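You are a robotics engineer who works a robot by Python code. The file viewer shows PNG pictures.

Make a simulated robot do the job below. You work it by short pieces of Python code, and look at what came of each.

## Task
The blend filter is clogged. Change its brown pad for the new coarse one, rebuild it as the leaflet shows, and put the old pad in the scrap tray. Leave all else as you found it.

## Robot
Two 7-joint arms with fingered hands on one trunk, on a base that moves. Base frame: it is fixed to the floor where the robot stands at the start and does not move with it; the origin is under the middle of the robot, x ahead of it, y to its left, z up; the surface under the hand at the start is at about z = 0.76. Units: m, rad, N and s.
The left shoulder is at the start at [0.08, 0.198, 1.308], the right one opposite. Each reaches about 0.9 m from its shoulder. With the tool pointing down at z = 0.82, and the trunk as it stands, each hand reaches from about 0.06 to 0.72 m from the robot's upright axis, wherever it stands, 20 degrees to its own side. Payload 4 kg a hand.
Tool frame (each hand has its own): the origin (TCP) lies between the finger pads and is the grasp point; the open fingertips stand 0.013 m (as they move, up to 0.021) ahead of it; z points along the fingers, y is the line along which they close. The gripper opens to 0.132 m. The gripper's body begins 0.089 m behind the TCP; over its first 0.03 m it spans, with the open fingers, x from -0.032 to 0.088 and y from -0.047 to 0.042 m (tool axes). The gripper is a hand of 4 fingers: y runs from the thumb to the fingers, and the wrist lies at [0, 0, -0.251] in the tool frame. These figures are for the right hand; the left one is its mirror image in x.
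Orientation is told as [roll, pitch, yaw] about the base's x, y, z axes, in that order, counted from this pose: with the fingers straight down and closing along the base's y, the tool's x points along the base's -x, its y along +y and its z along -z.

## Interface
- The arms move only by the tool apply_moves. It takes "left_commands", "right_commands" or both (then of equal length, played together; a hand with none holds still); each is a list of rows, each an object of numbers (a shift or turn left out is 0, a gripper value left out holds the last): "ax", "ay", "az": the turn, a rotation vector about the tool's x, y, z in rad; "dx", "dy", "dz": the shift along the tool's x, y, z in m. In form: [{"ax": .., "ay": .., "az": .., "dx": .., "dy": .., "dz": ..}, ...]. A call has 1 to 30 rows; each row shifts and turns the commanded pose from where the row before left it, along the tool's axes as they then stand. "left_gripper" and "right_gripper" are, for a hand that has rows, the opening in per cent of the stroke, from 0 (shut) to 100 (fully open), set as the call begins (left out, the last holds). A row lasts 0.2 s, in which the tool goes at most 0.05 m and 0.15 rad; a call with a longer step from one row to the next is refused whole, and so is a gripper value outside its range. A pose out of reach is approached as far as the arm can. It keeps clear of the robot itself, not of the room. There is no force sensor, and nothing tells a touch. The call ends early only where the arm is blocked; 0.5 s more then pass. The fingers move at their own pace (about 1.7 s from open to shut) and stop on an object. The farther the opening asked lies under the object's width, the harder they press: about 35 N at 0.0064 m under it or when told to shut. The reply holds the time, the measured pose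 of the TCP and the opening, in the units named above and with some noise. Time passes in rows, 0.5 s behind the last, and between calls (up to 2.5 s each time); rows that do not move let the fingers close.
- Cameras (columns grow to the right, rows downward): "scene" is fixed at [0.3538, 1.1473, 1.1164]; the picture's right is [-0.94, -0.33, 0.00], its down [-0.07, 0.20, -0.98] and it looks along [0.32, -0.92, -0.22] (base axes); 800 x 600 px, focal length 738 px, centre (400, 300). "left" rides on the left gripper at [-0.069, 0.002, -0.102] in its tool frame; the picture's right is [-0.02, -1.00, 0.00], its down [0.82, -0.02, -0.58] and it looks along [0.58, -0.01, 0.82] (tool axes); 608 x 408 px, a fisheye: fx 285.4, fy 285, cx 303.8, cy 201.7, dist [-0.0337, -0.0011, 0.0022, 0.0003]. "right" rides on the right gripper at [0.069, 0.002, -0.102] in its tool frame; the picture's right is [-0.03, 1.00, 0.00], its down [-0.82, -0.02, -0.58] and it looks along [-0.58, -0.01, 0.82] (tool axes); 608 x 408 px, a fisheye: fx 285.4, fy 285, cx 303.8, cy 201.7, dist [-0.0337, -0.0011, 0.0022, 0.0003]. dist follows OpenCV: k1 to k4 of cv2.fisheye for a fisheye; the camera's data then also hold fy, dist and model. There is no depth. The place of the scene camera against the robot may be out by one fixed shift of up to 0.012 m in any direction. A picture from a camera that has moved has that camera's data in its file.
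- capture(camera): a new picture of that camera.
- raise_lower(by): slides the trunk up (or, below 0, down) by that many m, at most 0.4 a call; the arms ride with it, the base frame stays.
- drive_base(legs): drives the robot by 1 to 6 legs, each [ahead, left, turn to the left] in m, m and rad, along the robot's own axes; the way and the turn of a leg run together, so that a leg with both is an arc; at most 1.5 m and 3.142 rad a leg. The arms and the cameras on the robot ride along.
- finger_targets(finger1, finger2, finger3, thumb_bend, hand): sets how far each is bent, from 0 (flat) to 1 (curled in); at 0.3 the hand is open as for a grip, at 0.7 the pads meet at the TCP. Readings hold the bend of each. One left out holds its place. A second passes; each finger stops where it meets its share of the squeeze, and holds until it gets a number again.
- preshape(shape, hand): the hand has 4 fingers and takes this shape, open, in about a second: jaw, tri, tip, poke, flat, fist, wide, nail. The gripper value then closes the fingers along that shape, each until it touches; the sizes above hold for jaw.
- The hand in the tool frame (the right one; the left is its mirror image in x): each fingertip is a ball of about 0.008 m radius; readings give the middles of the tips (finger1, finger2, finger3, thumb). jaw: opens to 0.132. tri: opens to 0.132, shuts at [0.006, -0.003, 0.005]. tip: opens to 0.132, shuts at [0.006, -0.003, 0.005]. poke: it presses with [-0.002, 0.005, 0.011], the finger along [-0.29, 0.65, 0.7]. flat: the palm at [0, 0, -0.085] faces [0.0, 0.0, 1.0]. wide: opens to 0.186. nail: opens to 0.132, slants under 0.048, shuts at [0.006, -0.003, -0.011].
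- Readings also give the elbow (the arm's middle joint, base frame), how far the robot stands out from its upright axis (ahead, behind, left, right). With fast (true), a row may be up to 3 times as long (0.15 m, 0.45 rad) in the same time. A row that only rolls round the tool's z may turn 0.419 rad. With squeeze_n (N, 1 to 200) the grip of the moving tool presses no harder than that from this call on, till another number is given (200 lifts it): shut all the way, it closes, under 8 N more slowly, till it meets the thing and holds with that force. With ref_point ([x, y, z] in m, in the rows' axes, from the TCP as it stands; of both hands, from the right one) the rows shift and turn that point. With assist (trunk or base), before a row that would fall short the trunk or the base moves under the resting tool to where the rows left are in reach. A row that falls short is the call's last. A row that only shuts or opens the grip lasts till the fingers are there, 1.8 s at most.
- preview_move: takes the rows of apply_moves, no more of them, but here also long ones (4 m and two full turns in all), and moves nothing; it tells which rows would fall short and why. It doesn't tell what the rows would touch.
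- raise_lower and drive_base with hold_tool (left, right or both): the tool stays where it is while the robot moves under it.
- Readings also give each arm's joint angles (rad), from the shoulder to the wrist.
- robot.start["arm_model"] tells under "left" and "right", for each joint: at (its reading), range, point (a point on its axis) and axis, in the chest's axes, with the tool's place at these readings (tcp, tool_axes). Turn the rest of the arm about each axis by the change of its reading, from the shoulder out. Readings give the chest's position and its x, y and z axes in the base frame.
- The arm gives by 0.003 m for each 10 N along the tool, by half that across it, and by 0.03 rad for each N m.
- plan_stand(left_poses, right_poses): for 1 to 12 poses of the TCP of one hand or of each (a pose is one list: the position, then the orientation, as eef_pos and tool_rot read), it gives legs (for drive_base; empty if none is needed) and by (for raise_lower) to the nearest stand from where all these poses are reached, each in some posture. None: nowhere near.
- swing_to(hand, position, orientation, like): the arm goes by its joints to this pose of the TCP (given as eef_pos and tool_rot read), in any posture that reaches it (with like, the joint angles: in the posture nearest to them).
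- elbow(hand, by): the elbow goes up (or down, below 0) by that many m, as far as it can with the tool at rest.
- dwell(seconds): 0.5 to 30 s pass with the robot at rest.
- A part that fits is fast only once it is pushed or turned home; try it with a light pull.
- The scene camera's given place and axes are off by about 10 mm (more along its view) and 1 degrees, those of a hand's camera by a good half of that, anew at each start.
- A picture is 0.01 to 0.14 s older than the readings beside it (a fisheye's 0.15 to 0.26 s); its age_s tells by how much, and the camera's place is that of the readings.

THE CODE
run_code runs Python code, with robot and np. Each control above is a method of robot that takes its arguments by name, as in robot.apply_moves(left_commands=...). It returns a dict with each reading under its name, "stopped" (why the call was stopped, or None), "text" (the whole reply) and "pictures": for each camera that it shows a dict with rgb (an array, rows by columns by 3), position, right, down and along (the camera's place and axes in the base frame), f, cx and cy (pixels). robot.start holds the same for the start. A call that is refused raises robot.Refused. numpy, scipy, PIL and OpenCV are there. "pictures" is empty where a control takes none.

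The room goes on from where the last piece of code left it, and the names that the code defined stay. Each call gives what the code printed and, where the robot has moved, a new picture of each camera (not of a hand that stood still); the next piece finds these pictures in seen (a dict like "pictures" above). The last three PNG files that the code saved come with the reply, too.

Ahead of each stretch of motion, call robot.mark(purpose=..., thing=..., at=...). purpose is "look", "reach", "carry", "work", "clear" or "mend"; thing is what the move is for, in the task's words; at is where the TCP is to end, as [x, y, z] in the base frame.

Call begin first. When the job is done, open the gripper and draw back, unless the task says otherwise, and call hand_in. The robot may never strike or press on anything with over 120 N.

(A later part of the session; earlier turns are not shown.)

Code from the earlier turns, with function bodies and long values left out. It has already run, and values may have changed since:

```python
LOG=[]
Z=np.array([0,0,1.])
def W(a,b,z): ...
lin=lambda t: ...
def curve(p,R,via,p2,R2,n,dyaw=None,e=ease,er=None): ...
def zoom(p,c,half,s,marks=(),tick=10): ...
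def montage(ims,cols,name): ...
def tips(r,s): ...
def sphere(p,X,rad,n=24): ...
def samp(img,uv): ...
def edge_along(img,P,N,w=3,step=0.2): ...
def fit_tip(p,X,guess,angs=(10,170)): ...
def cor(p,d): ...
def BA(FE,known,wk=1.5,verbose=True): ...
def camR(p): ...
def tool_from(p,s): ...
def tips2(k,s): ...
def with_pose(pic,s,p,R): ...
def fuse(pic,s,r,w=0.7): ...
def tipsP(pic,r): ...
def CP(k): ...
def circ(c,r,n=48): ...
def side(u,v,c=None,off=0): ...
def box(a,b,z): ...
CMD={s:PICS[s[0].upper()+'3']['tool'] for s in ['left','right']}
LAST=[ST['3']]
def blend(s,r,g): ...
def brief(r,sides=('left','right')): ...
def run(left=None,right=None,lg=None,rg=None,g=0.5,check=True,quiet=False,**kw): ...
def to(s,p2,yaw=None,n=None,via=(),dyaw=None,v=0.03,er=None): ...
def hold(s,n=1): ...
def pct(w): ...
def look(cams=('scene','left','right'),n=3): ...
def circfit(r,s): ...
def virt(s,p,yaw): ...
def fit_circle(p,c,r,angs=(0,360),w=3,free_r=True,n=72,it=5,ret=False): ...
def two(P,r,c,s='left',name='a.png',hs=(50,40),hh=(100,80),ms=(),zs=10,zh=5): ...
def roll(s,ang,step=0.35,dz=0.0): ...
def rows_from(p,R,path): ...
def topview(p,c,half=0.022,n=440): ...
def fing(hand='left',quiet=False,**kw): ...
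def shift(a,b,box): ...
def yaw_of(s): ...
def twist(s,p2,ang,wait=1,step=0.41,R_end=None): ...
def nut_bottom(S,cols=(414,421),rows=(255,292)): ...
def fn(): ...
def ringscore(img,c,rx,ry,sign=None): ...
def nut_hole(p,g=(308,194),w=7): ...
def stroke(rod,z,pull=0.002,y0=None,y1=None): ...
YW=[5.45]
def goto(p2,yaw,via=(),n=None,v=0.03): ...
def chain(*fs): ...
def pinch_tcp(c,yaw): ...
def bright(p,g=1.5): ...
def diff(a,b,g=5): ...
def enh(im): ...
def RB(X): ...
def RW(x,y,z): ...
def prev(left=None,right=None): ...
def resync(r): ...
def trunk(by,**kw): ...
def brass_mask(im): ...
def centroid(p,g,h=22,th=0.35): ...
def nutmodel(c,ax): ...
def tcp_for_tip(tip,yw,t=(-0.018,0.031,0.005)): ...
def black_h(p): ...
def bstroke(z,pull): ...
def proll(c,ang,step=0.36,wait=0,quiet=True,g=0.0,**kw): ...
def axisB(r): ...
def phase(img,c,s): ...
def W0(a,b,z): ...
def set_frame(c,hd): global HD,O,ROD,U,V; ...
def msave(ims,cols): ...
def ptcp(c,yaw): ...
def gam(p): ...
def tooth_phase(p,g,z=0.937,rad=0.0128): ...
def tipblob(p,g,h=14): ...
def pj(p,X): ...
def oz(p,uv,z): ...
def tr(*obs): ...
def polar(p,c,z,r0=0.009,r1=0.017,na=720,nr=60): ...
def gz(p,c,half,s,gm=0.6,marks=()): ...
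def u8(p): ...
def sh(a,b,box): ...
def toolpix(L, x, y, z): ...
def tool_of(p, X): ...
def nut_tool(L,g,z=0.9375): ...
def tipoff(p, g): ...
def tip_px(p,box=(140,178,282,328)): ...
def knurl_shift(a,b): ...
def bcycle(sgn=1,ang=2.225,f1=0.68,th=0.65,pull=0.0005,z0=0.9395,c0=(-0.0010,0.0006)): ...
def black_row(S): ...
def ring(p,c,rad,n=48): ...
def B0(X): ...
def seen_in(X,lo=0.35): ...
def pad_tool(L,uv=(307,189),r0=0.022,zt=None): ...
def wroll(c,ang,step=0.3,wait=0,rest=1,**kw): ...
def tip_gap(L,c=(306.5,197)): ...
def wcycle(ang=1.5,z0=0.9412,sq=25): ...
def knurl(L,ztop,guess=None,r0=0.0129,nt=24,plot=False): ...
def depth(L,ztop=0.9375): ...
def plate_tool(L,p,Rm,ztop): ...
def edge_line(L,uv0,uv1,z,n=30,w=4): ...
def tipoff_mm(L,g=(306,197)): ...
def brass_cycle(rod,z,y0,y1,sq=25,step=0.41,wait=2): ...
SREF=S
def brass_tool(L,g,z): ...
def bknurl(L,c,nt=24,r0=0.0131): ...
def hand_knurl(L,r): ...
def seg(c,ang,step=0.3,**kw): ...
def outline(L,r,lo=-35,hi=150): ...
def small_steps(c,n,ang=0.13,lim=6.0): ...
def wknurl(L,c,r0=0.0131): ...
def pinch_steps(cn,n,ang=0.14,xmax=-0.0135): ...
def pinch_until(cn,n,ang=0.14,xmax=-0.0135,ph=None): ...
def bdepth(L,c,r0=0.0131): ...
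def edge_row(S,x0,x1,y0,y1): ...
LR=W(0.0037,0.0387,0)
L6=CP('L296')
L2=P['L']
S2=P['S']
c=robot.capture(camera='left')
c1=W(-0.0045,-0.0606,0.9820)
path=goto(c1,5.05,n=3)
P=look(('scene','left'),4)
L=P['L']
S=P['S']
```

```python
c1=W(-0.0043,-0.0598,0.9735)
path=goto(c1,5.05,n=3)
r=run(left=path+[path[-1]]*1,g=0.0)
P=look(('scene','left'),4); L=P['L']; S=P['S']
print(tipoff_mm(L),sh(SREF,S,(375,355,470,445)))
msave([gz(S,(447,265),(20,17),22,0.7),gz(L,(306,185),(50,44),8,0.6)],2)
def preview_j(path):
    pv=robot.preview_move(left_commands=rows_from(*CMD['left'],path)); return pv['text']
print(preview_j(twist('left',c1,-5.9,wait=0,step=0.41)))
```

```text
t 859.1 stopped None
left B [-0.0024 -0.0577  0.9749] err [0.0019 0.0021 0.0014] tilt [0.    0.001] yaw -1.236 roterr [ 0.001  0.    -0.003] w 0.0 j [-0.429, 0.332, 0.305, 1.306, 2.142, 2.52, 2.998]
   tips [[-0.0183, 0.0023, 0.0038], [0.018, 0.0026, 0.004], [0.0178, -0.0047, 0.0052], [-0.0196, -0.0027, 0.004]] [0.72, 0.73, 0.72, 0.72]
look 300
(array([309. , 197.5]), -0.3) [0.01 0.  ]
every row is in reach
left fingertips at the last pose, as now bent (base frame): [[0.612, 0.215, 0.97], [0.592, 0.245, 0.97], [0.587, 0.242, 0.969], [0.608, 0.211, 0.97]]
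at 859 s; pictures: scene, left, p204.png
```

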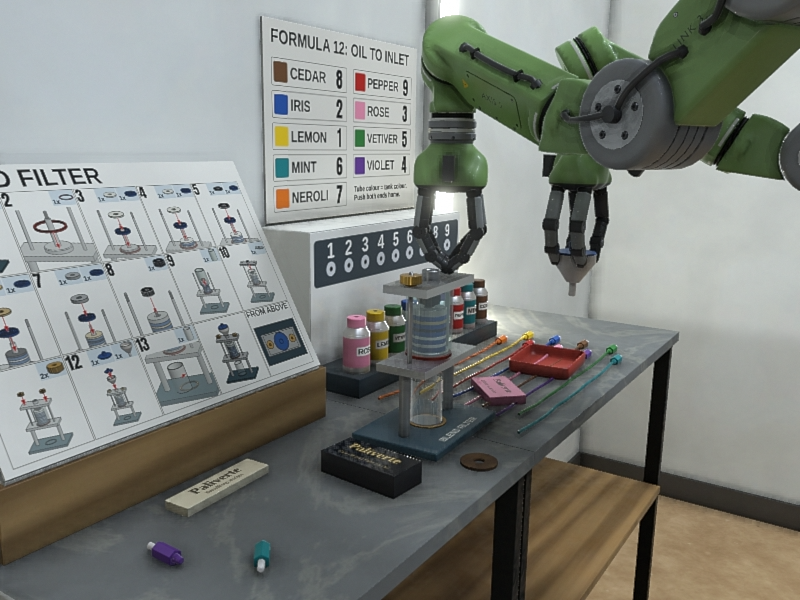

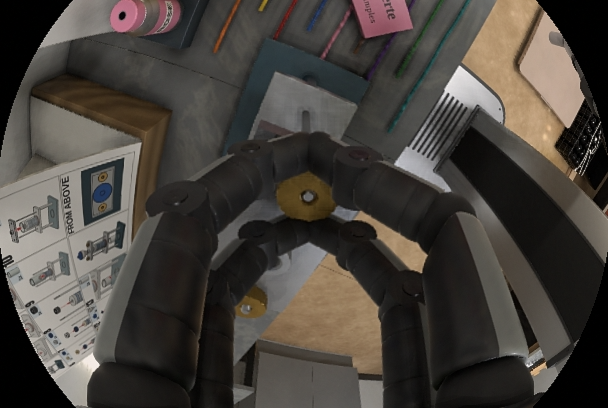

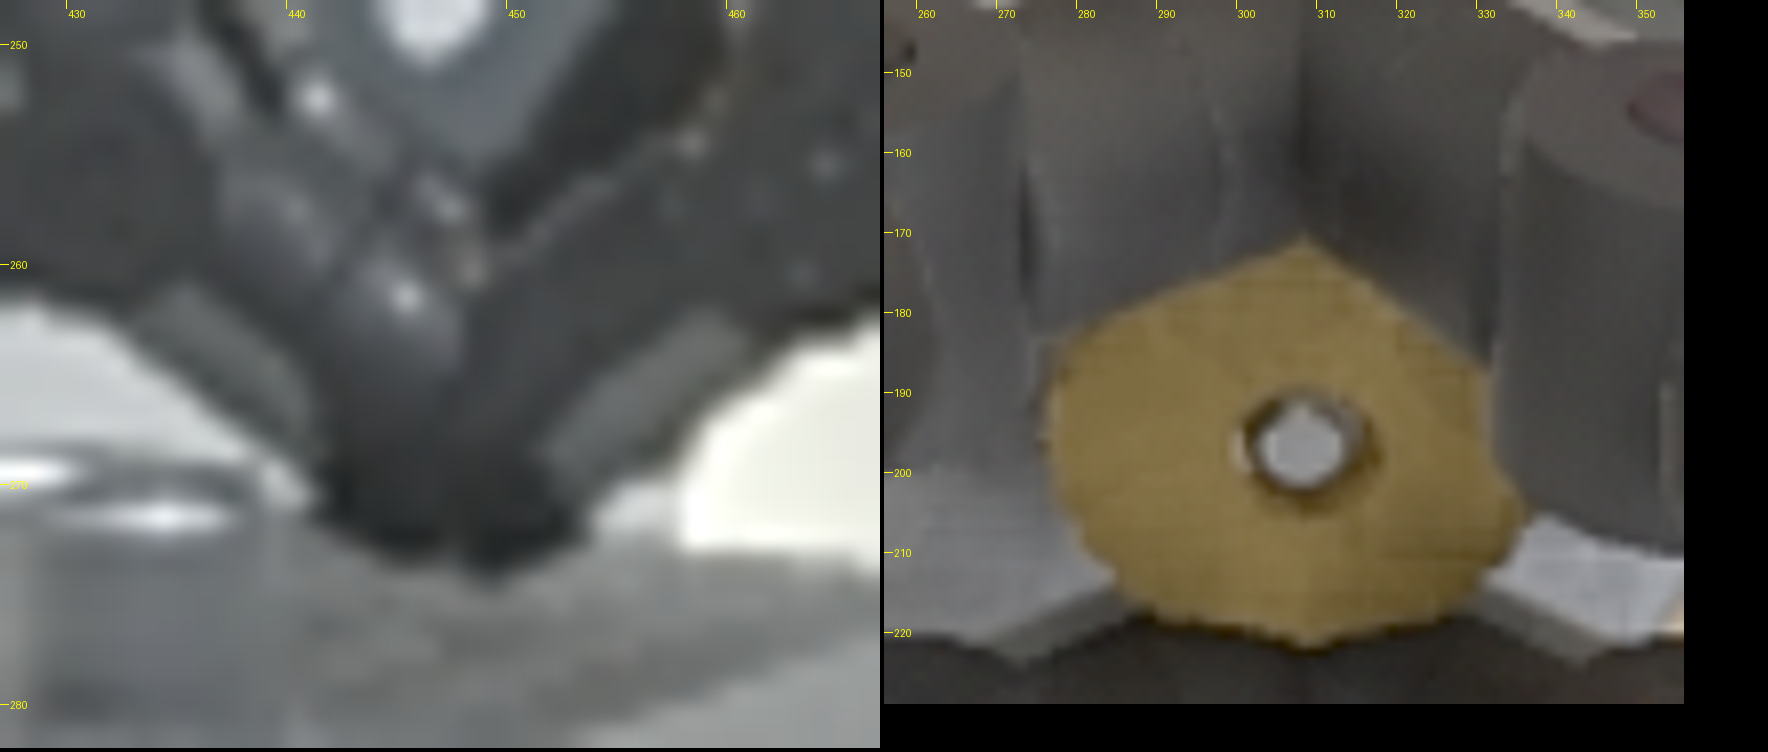

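```python
RRc=W(-0.0038,-0.0590,0)
robot.mark(purpose="work", thing="second brass nut", at=[float(v) for v in RRc+Z*0.9728])
r=wroll(RRc+Z*0.9728,-0.85-YW[0],step=0.41,wait=0,rest=1)
P=look(('scene','left'),4); L=P['L']; S=P['S']
print(tipoff_mm(L),sh(SREF,S,(375,355,470,445)),edge_row(S,461,471,269,279))
msave([gz(S,(447,265),(20,17),22,0.7),gz(L,(306,185),(50,44),8,0.6)],2)
```

```text
t 863.0 stopped None
left B [-0.0026 -0.0567  0.9737] err [0.0012 0.0023 0.0009] tilt [0.007 0.003] yaw -0.854 roterr [ 0.006 -0.004 -0.004] w 0.0 j [-0.435, 0.044, 1.066, 0.625, 2.386, 2.152, -2.644]
   tips [[-0.018, 0.0028, 0.005], [0.0181, 0.0029, 0.0043], [0.0178, -0.0047, 0.0052], [-0.0196, -0.0027, 0.004]] [0.72, 0.72, 0.72, 0.72]
look 301
(array([308. , 197.8]), 0.6) [ 0.01 -0.  ] 274.0412861964825
at 863 s; pictures: scene, left, p205.png
```

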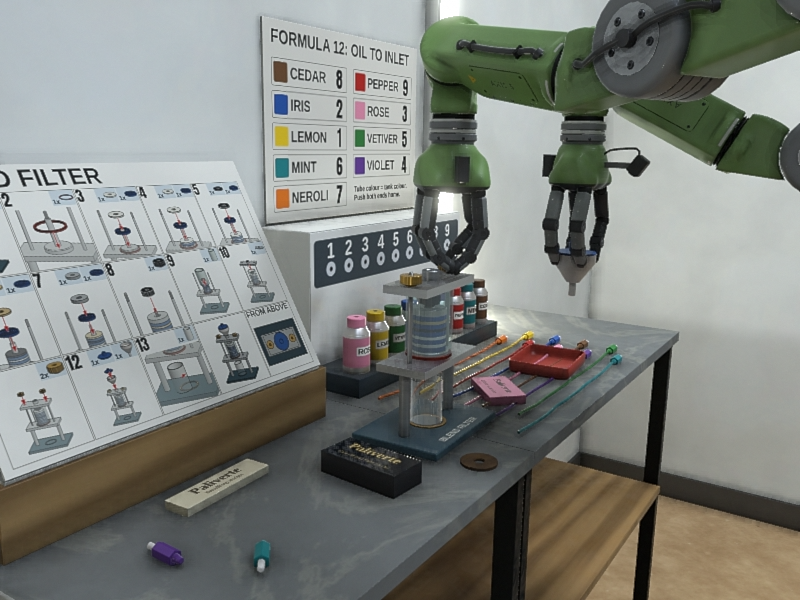

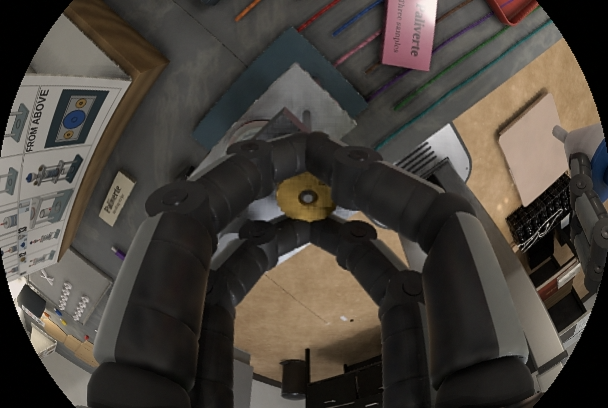

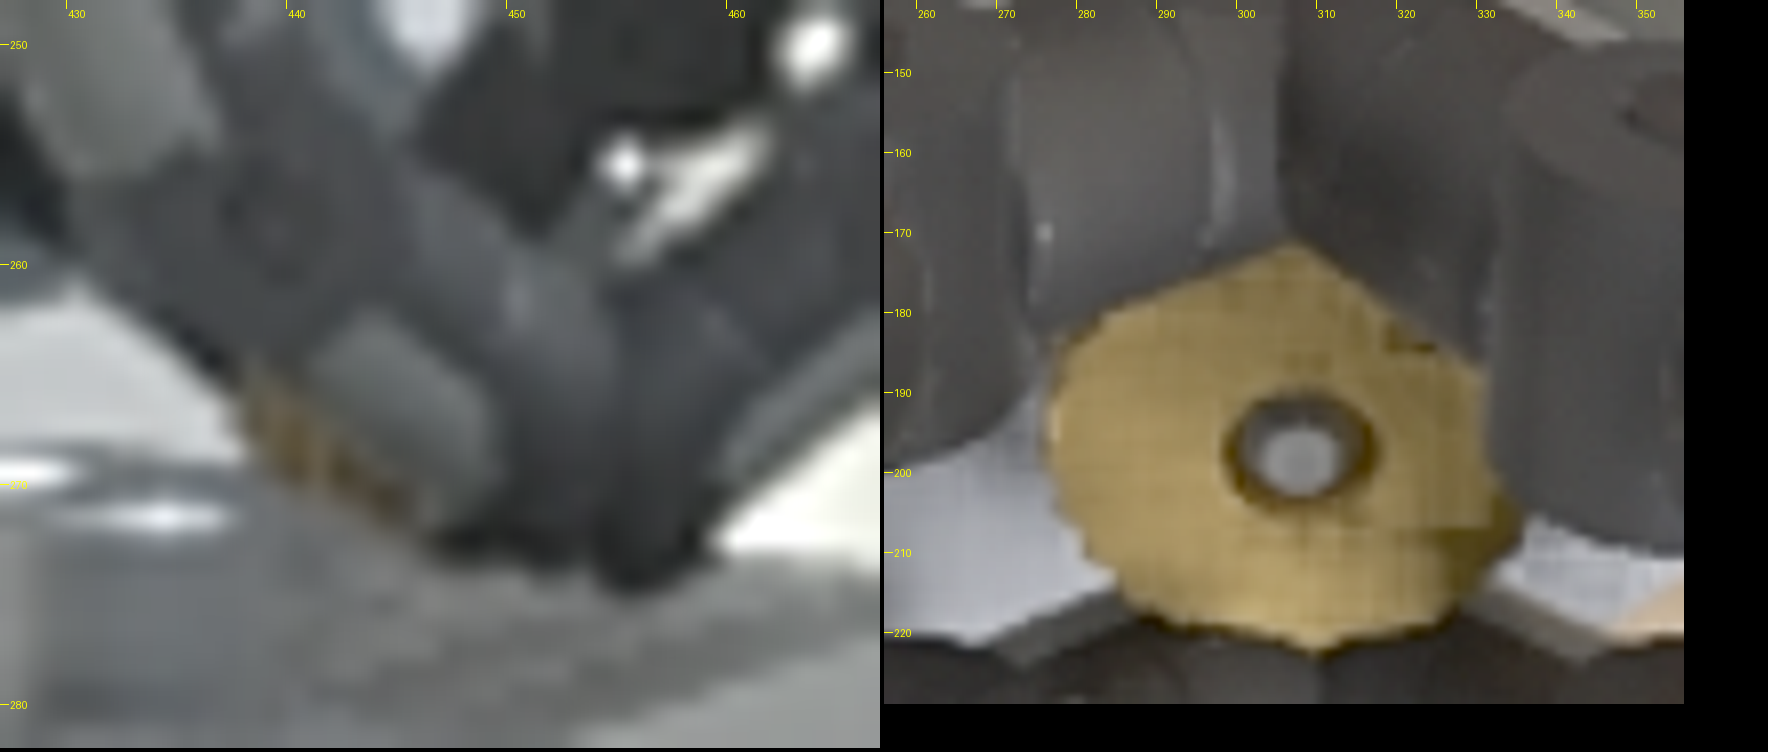

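```python
A,L,S,st=brass_cycle(RRc,0.9716,4.7,-1.05)
print(LAST[0]['left_joint angles'],edge_row(S,461,471,269,279))
msave([gz(A,(306,185),(50,44),6,0.6),gz(L,(306,185),(50,44),6,0.6),gz(S,(447,265),(25,22),12,0.7)],3)
```

```text
look 302
look 303
t 872.4 [-0.0026 -0.0572  0.9745] 2.663 [-0.0014 -0.0575  0.9709] -2.838 [0.002  0.0017 0.0039 0.004 ] stand [ 0.01 -0.  ] (array([309. , 197.8]), 1.2) (array([308. , 199.5]), 1.8)
[-0.435, 0.044, 1.049, 0.641, 2.389, 2.147, -2.838] 274.29825072886297
at 872 s; pictures: scene, left, p206.png
```

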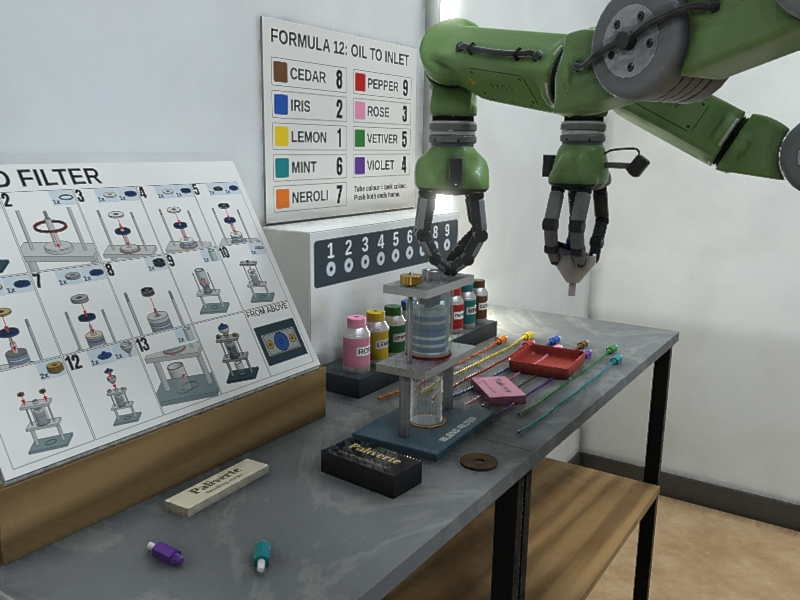

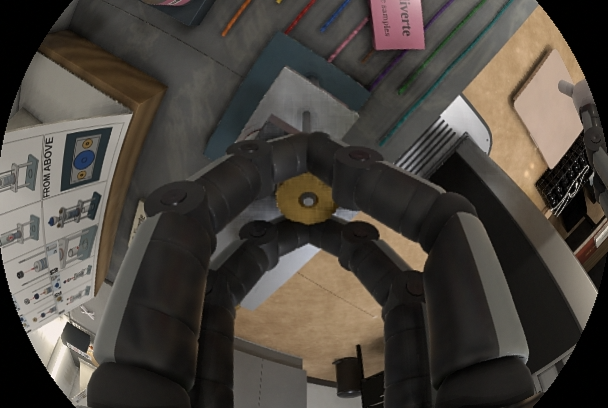

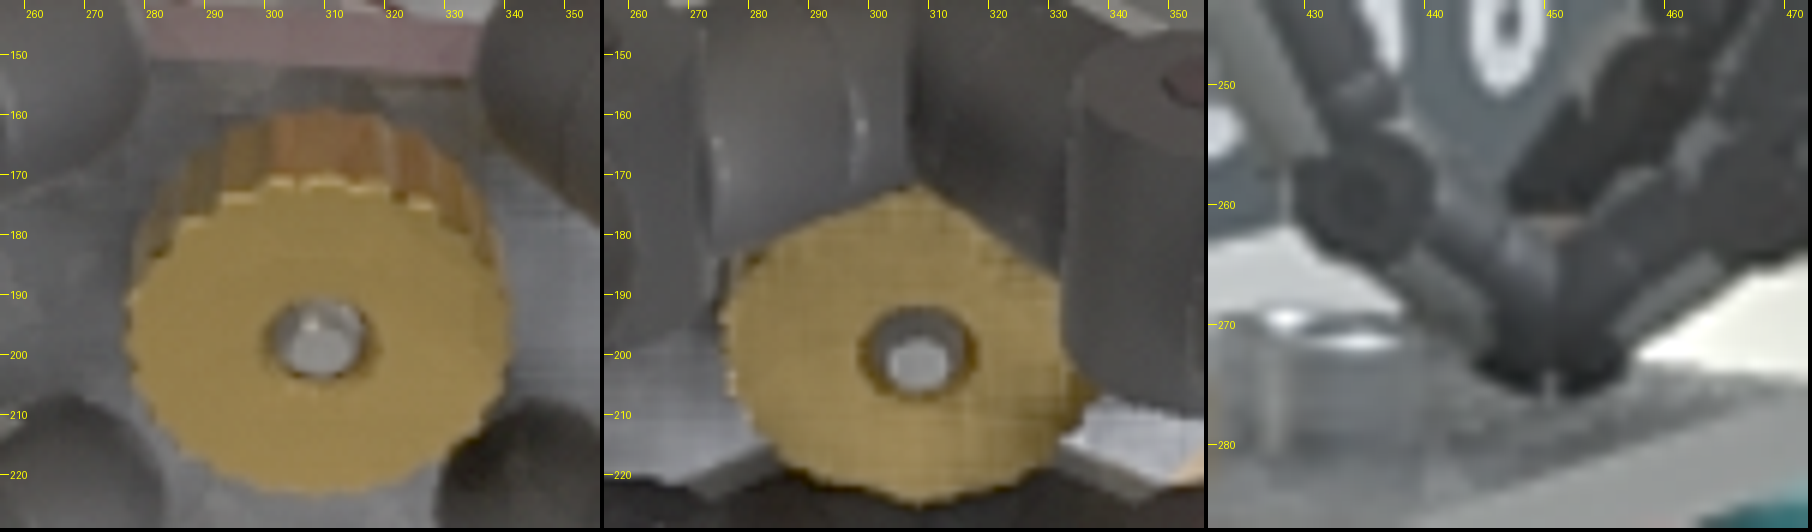

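```python
A,L,S,st=brass_cycle(RRc,0.9710,4.9,-1.05)
print(LAST[0]['left_joint angles'],edge_row(S,461,471,269,279))
msave([gz(A,(306,185),(50,44),6,0.6),gz(L,(306,185),(50,44),6,0.6),gz(S,(447,265),(25,22),12,0.7)],3)
```

```text
look 304
look 305
t 882.8 [-0.0015 -0.0574  0.9732] 2.847 [-0.0037 -0.0563  0.9706] -2.84 [0.0082 0.0032 0.0075 0.0055] stand [0.76 0.13] (array([308.5, 197.8]), 1.65) (array([312. , 199.2]), 2.41)
[-0.429, 0.042, 1.079, 0.593, 2.41, 2.124, -2.84] 276.80773705642815
at 883 s; pictures: scene, p207.png
```

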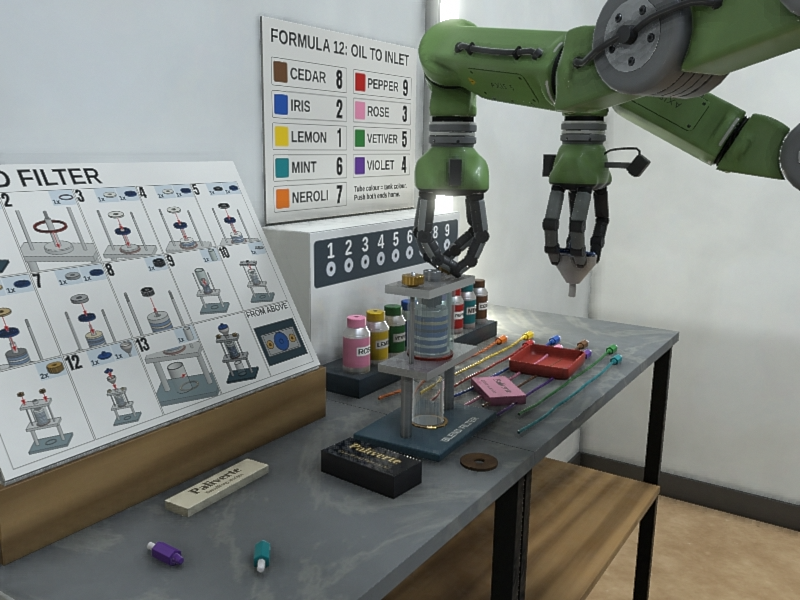

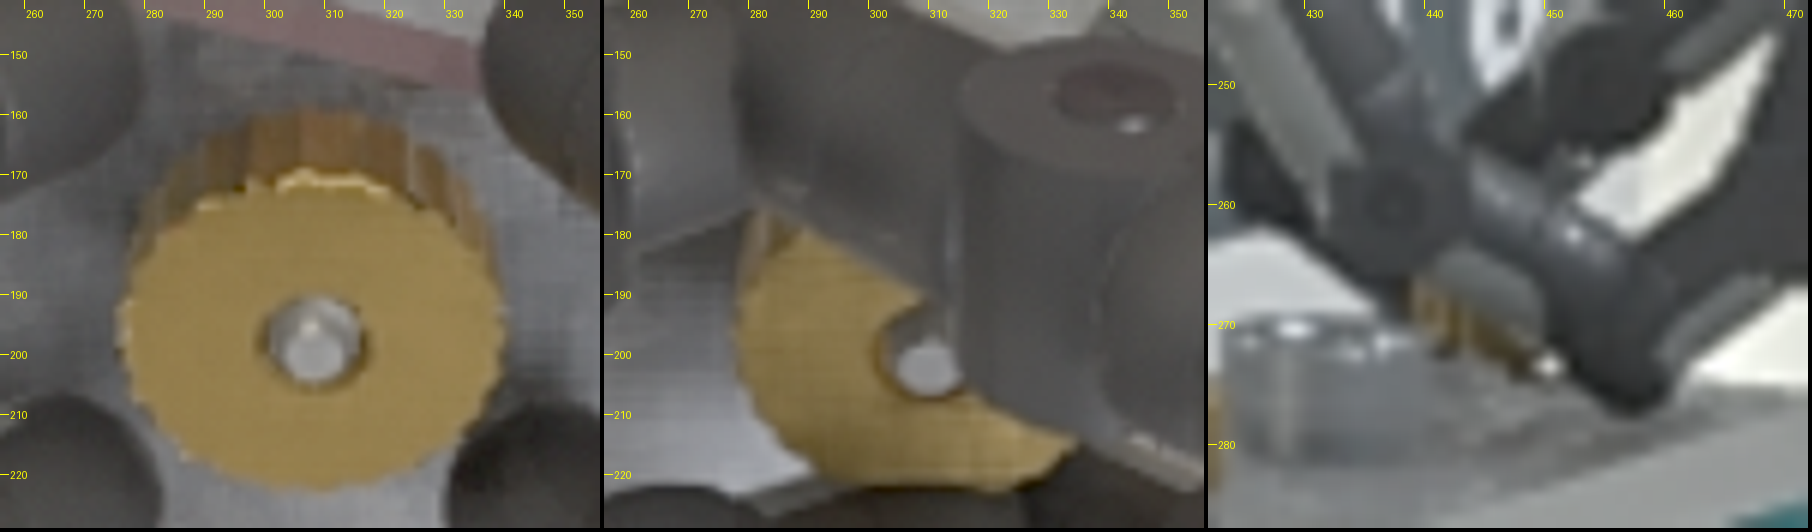

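```python
brief(LAST[0],['left'])
Lsh=L
r=run(left=[(RRc+Z*0.9725,CMD['left'][1])]*3,lg=pct(0.026),g=0.0)
P=look(('scene','left'),4); L=P['L']; S=P['S']
print(tipoff_mm(L),sh(SREF,S,(375,355,470,445)),edge_row(S,461,471,269,279))
msave([gz(Lsh,(306,195),(100,88),4,0.6),gz(L,(306,195),(50,44),8,0.6),gz(S,(435,275),(50,44),8,0.7),gz(CP('S296'),(435,275),(50,44),8,0.7)],2)
```

```text
t 882.8 stopped None
left B [-0.0037 -0.0563  0.9706] err [ 0.0001  0.0027 -0.0004] tilt [-0.002  0.002] yaw -1.061 roterr [ 0.001  0.003 -0.01 ] w 0.0 j [-0.429, 0.042, 1.079, 0.593, 2.41, 2.124, -2.84]
   tips [[-0.0181, 0.0082, 0.0054], [0.0185, -0.0032, 0.0005], [0.0176, -0.0075, 0.0051], [-0.0183, 0.0055, -0.0014]] [0.7, 0.76, 0.7, 0.75]
t 886.4 stopped None
left B [-0.0034 -0.0581  0.9735] err [0.0004 0.0009 0.001 ] tilt [0.    0.002] yaw -1.054 roterr [ 0.002  0.001 -0.003] w 0.0136 j [-0.431, 0.042, 1.084, 0.593, 2.405, 2.131, -2.834]
   tips [[-0.0179, -0.005, -0.0024], [0.0184, 0.0211, 0.0047], [0.0178, -0.0201, 0.0048], [-0.0249, 0.0033, -0.0036]] [0.77, 0.62, 0.63, 0.76]
look 306
(array([310. , 197.8]), 1.65) [ 1.63 -0.17] 275.55069631077447
at 887 s; pictures: scene, left, p208.png
```

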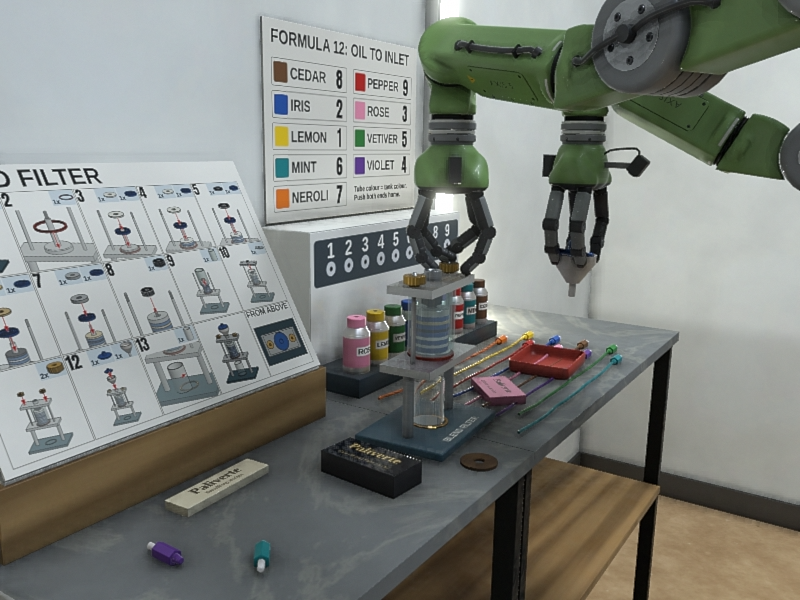

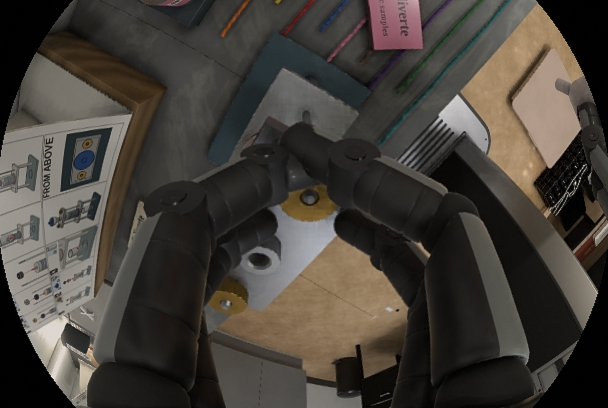

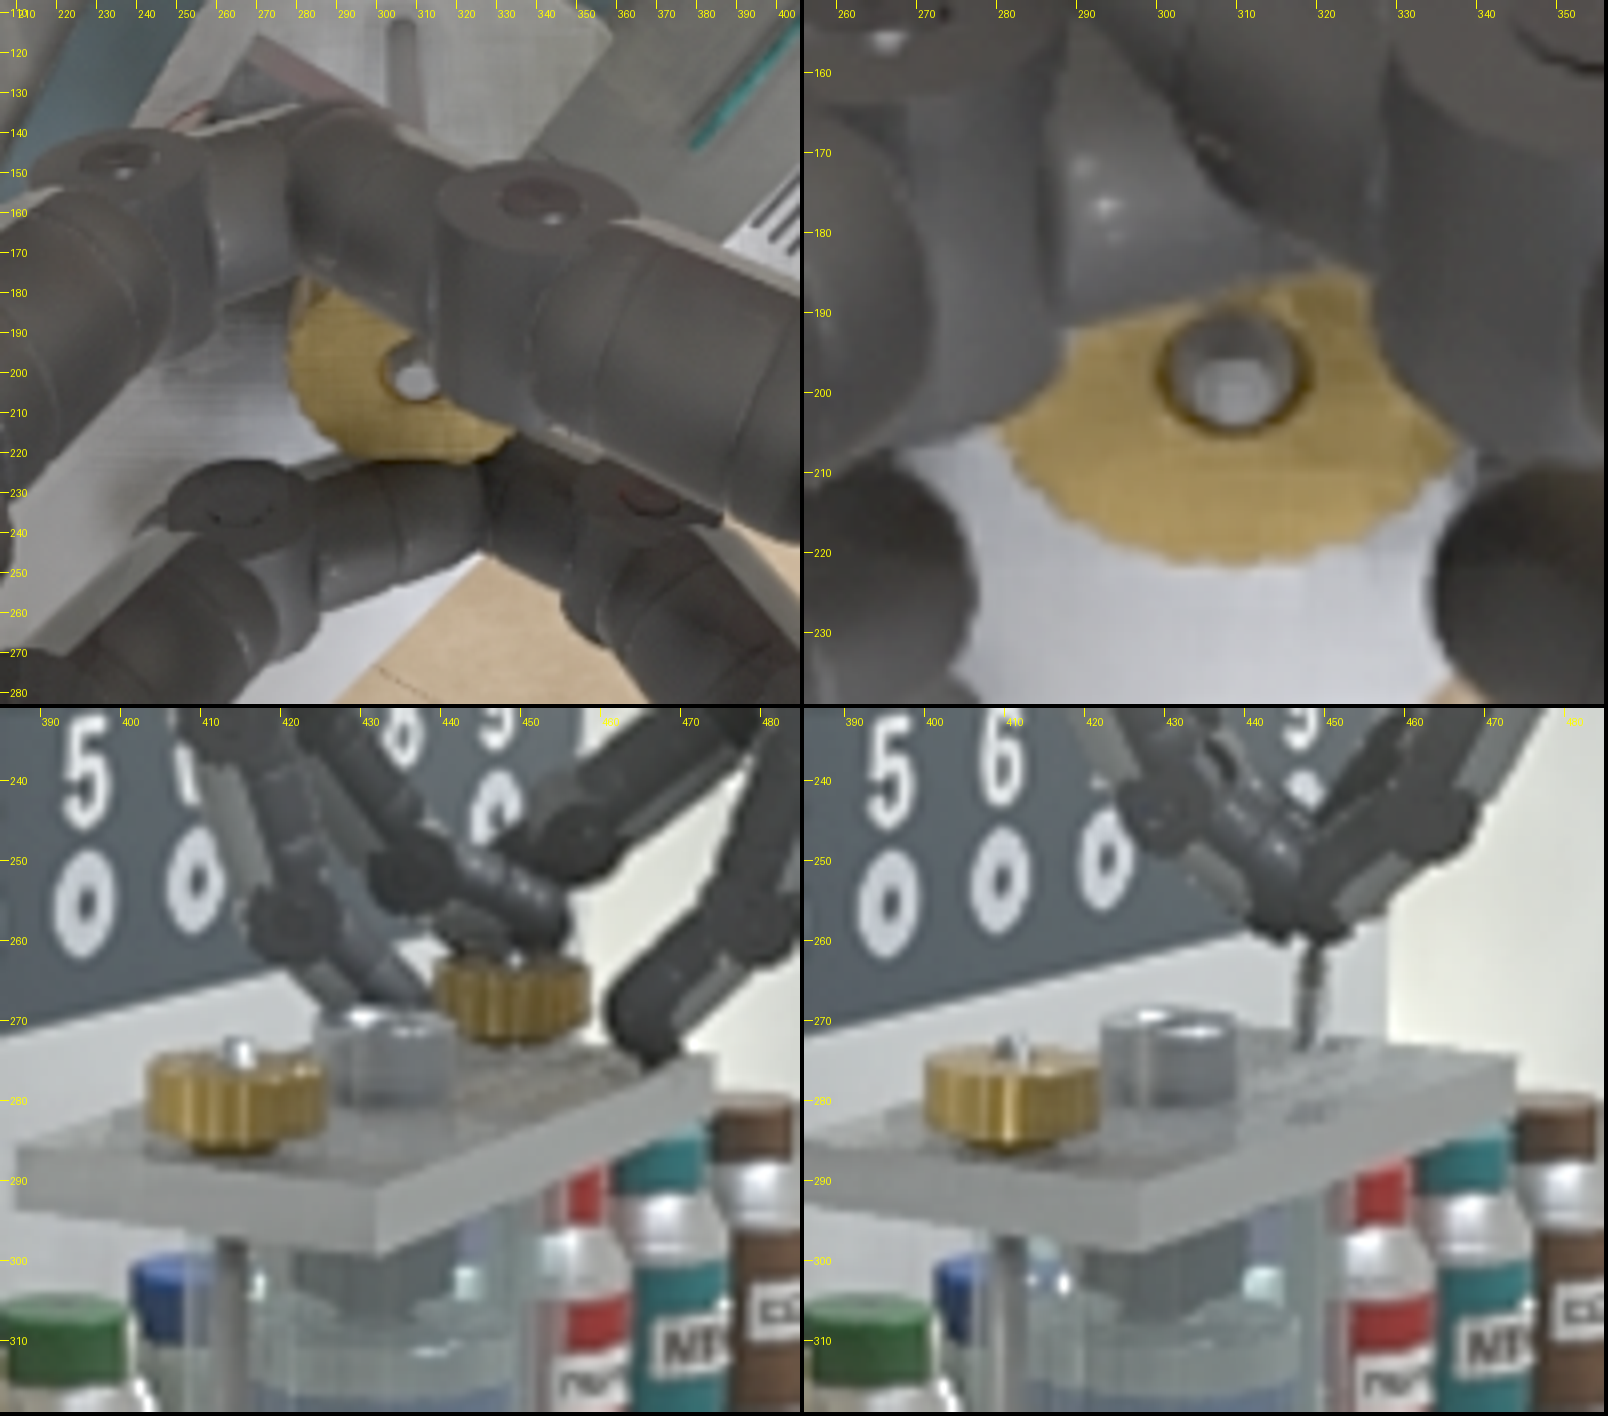

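```python
robot.mark(purpose="mend", thing="crossed fingers above the second brass nut", at=[float(v) for v in RRc+Z*0.998])
path=goto(RRc+Z*0.998,YW[0],n=3)
r=run(left=path,g=0.0)
r=run(left=hold('left',2),lg=pct(0.05),g=0.0)
P=look(('scene','left'),4); L=P['L']; S=P['S']
print(sh(SREF,S,(375,355,470,445)),edge_row(S,461,471,269,279))
msave([gz(L,(306,180),(100,88),4,0.6),gz(S,(435,275),(50,44),8,0.7)],2)
```

```text
t 888.3 stopped None
left B [-0.0035 -0.0572  0.9977] err [ 0.0003  0.0018 -0.0003] tilt [-0.001  0.   ] yaw -1.05 roterr [-0.     0.001  0.   ] w 0.0136 j [-0.429, 0.031, 1.155, 0.581, 2.36, 2.206, -2.88]
   tips [[-0.0179, -0.005, -0.0024], [0.0184, 0.0211, 0.0047], [0.0181, -0.0214, 0.0052], [-0.0249, 0.0033, -0.0036]] [0.77, 0.62, 0.62, 0.76]
t 893.9 stopped None
left B [-0.0021 -0.0565  0.998 ] err [0.0017 0.0025 0.    ] tilt [-0.001  0.002] yaw -1.05 roterr [0.001 0.002 0.001] w 0.025 j [-0.429, 0.033, 1.154, 0.579, 2.36, 2.206, -2.88]
   tips [[-0.0181, -0.0057, -0.0049], [0.0178, 0.0337, 0.0053], [0.0175, -0.0335, 0.0044], [-0.0252, 0.0024, -0.0048]] [0.78, 0.55, 0.55, 0.77]
look 307
[ 1.63 -0.17] 273.4820335791621
at 895 s; pictures: scene, left, p209.png
```

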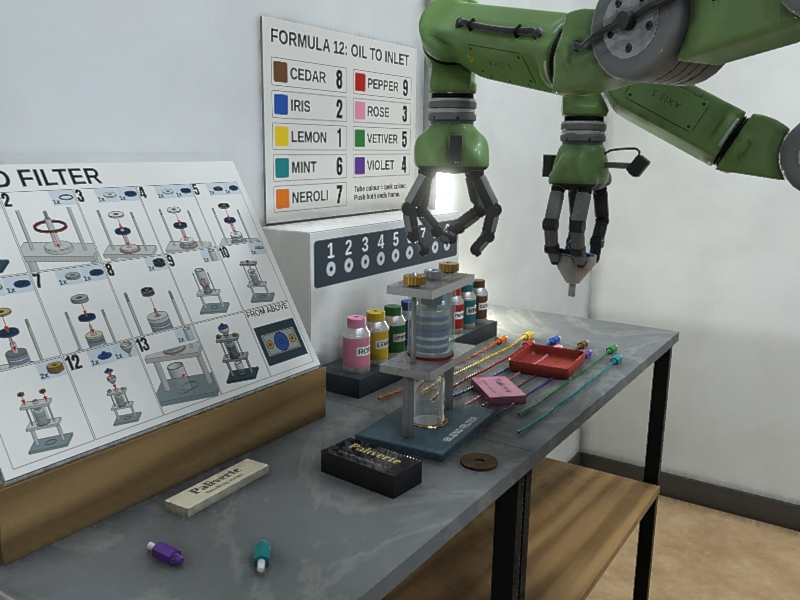

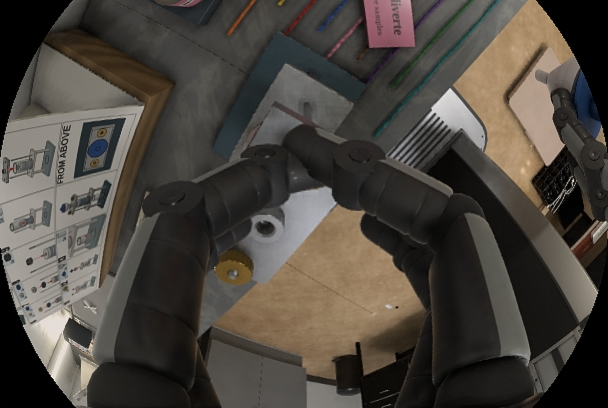

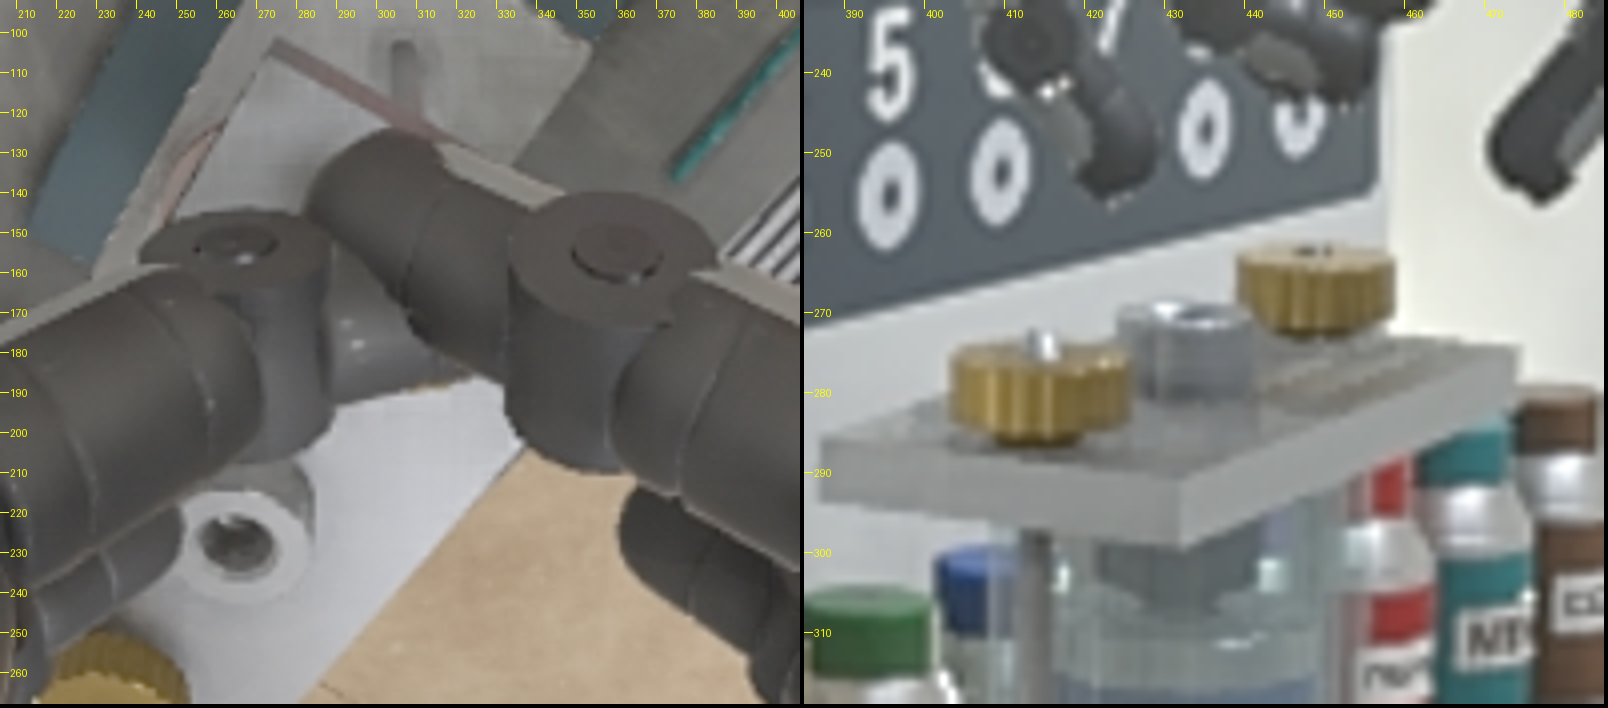

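```python
r=run(left=hold('left',5),lg=pct(0.10),g=0.0,squeeze_n=40)
P=look(('scene','left'),4); L=P['L']; S=P['S']
print(sh(SREF,S,(375,355,470,445)),edge_row(S,461,471,269,279), r['right_fingertips'])
msave([gz(L,(306,180),(100,88),4,0.6),gz(S,(435,265),(50,44),8,0.7)],2)
```

```text
t 903.1 stopped None
left B [-0.002  -0.0565  0.9981] err [0.0018 0.0025 0.0001] tilt [-0.001  0.002] yaw -1.05 roterr [0.001 0.002 0.001] w 0.0406 j [-0.429, 0.033, 1.154, 0.579, 2.36, 2.206, -2.88]
   tips [[-0.0171, -0.0053, -0.0044], [0.0174, 0.0566, 0.0059], [0.0179, -0.057, 0.0053], [-0.0252, 0.0024, -0.0048]] [0.77, 0.4, 0.4, 0.8]
look 308
[ 1.63 -0.17] 273.47099404201947 [[0.0178, 0.0254, 0.0061], [-0.018, 0.0252, 0.0047], [-0.0178, -0.0236, 0.0046], [0.0195, -0.0231, 0.0056]]
at 904 s; pictures: scene, left, p210.png
```

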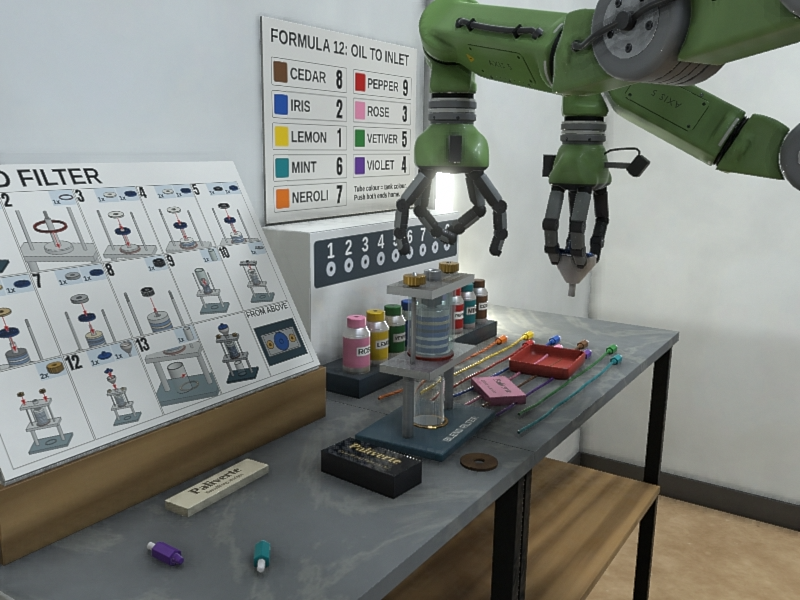

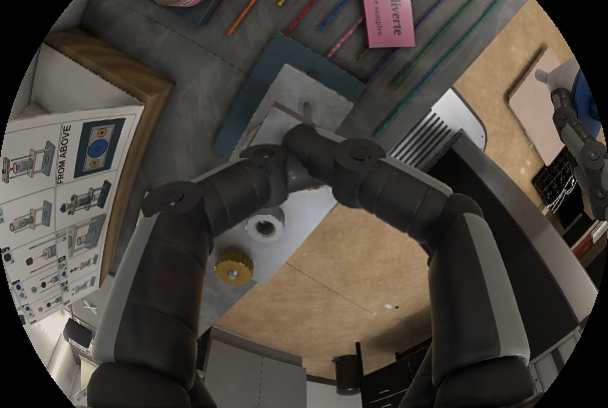

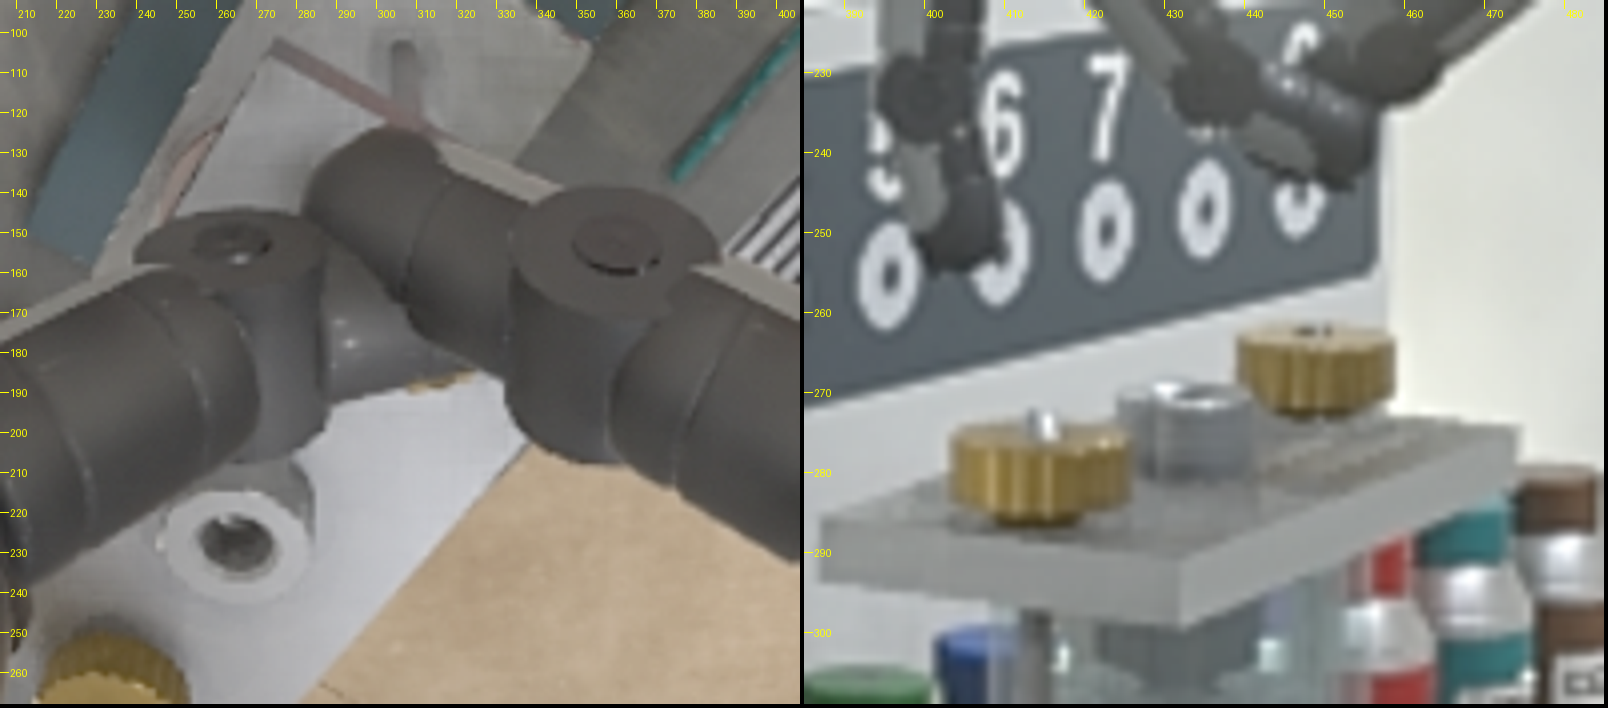

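```python
r=fing(finger1=0.92)
P=look(('scene','left'),2); L=P['L']; S=P['S']
msave([gz(L,(306,180),(100,88),4,0.6),gz(S,(440,240),(50,44),8,0.7)],2)
```

```text
t 907.4 stopped None
left B [-0.0021 -0.0565  0.998 ] err [0.0017 0.0025 0.    ] tilt [-0.001  0.002] yaw -1.05 roterr [0.001 0.002 0.001] w 0.0001 j [-0.429, 0.033, 1.154, 0.579, 2.36, 2.206, -2.88]
   tips [[-0.018, -0.0145, -0.0026], [0.0174, 0.0566, 0.0059], [0.0179, -0.057, 0.0053], [-0.0254, -0.0062, -0.0038]] [0.8, 0.4, 0.4, 0.81]
look 309
at 907 s; pictures: scene, left, p211.png
```

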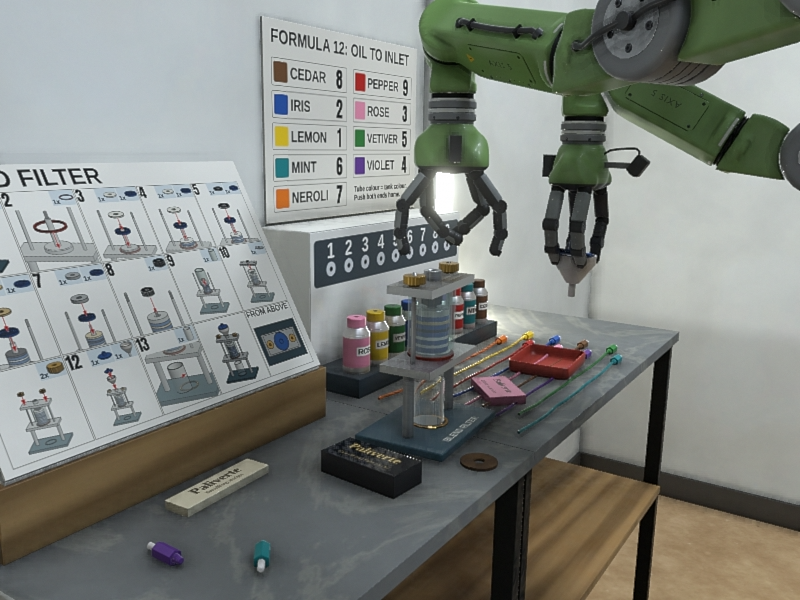

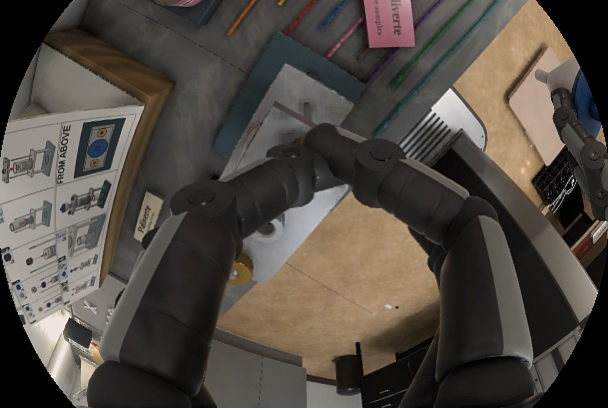

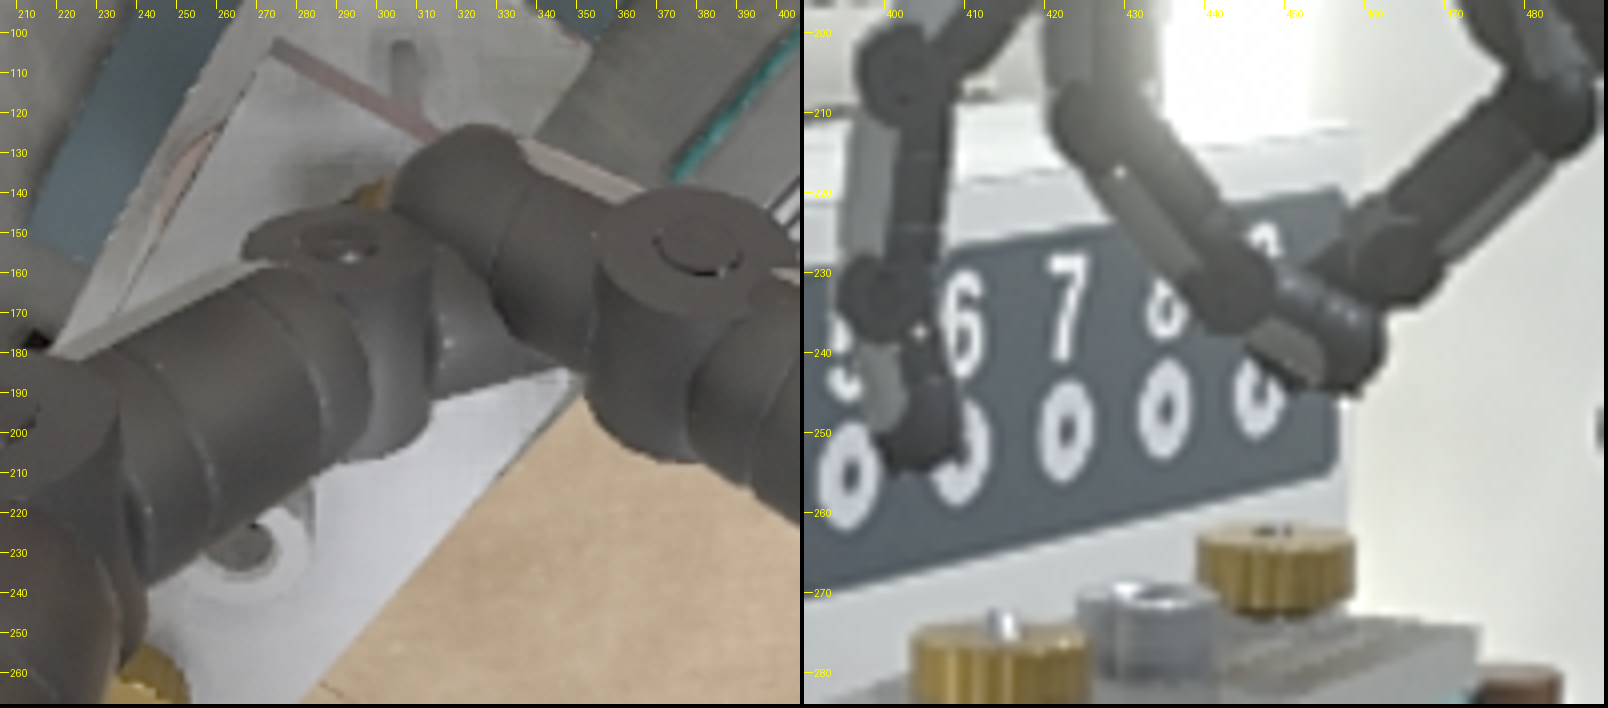

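```python
r=robot.preshape(shape='poke',hand='left'); LOG.append(r); LAST[0]=r; brief(r,['left'])
P=look(('scene','left'),2); L=P['L']; S=P['S']
msave([gz(L,(306,180),(200,176),2,0.6),gz(S,(440,230),(50,44),8,0.7)],2)
```

```text
t 909.0 stopped None
left B [-0.0021 -0.0566  0.9981] err [0.0017 0.0024 0.0001] tilt [-0.001  0.002] yaw -1.05 roterr [0.001 0.002 0.001] w 0.0001 j [-0.429, 0.033, 1.154, 0.579, 2.36, 2.206, -2.88]
   tips [[-0.0173, 0.0178, -0.0098], [0.0183, 0.0086, -0.0326], [0.0187, -0.0082, -0.0307], [-0.0272, 0.0301, -0.0105]] [0.69, 0.81, 0.81, 1.0]
look 310
at 909 s; pictures: scene, p212.png
```

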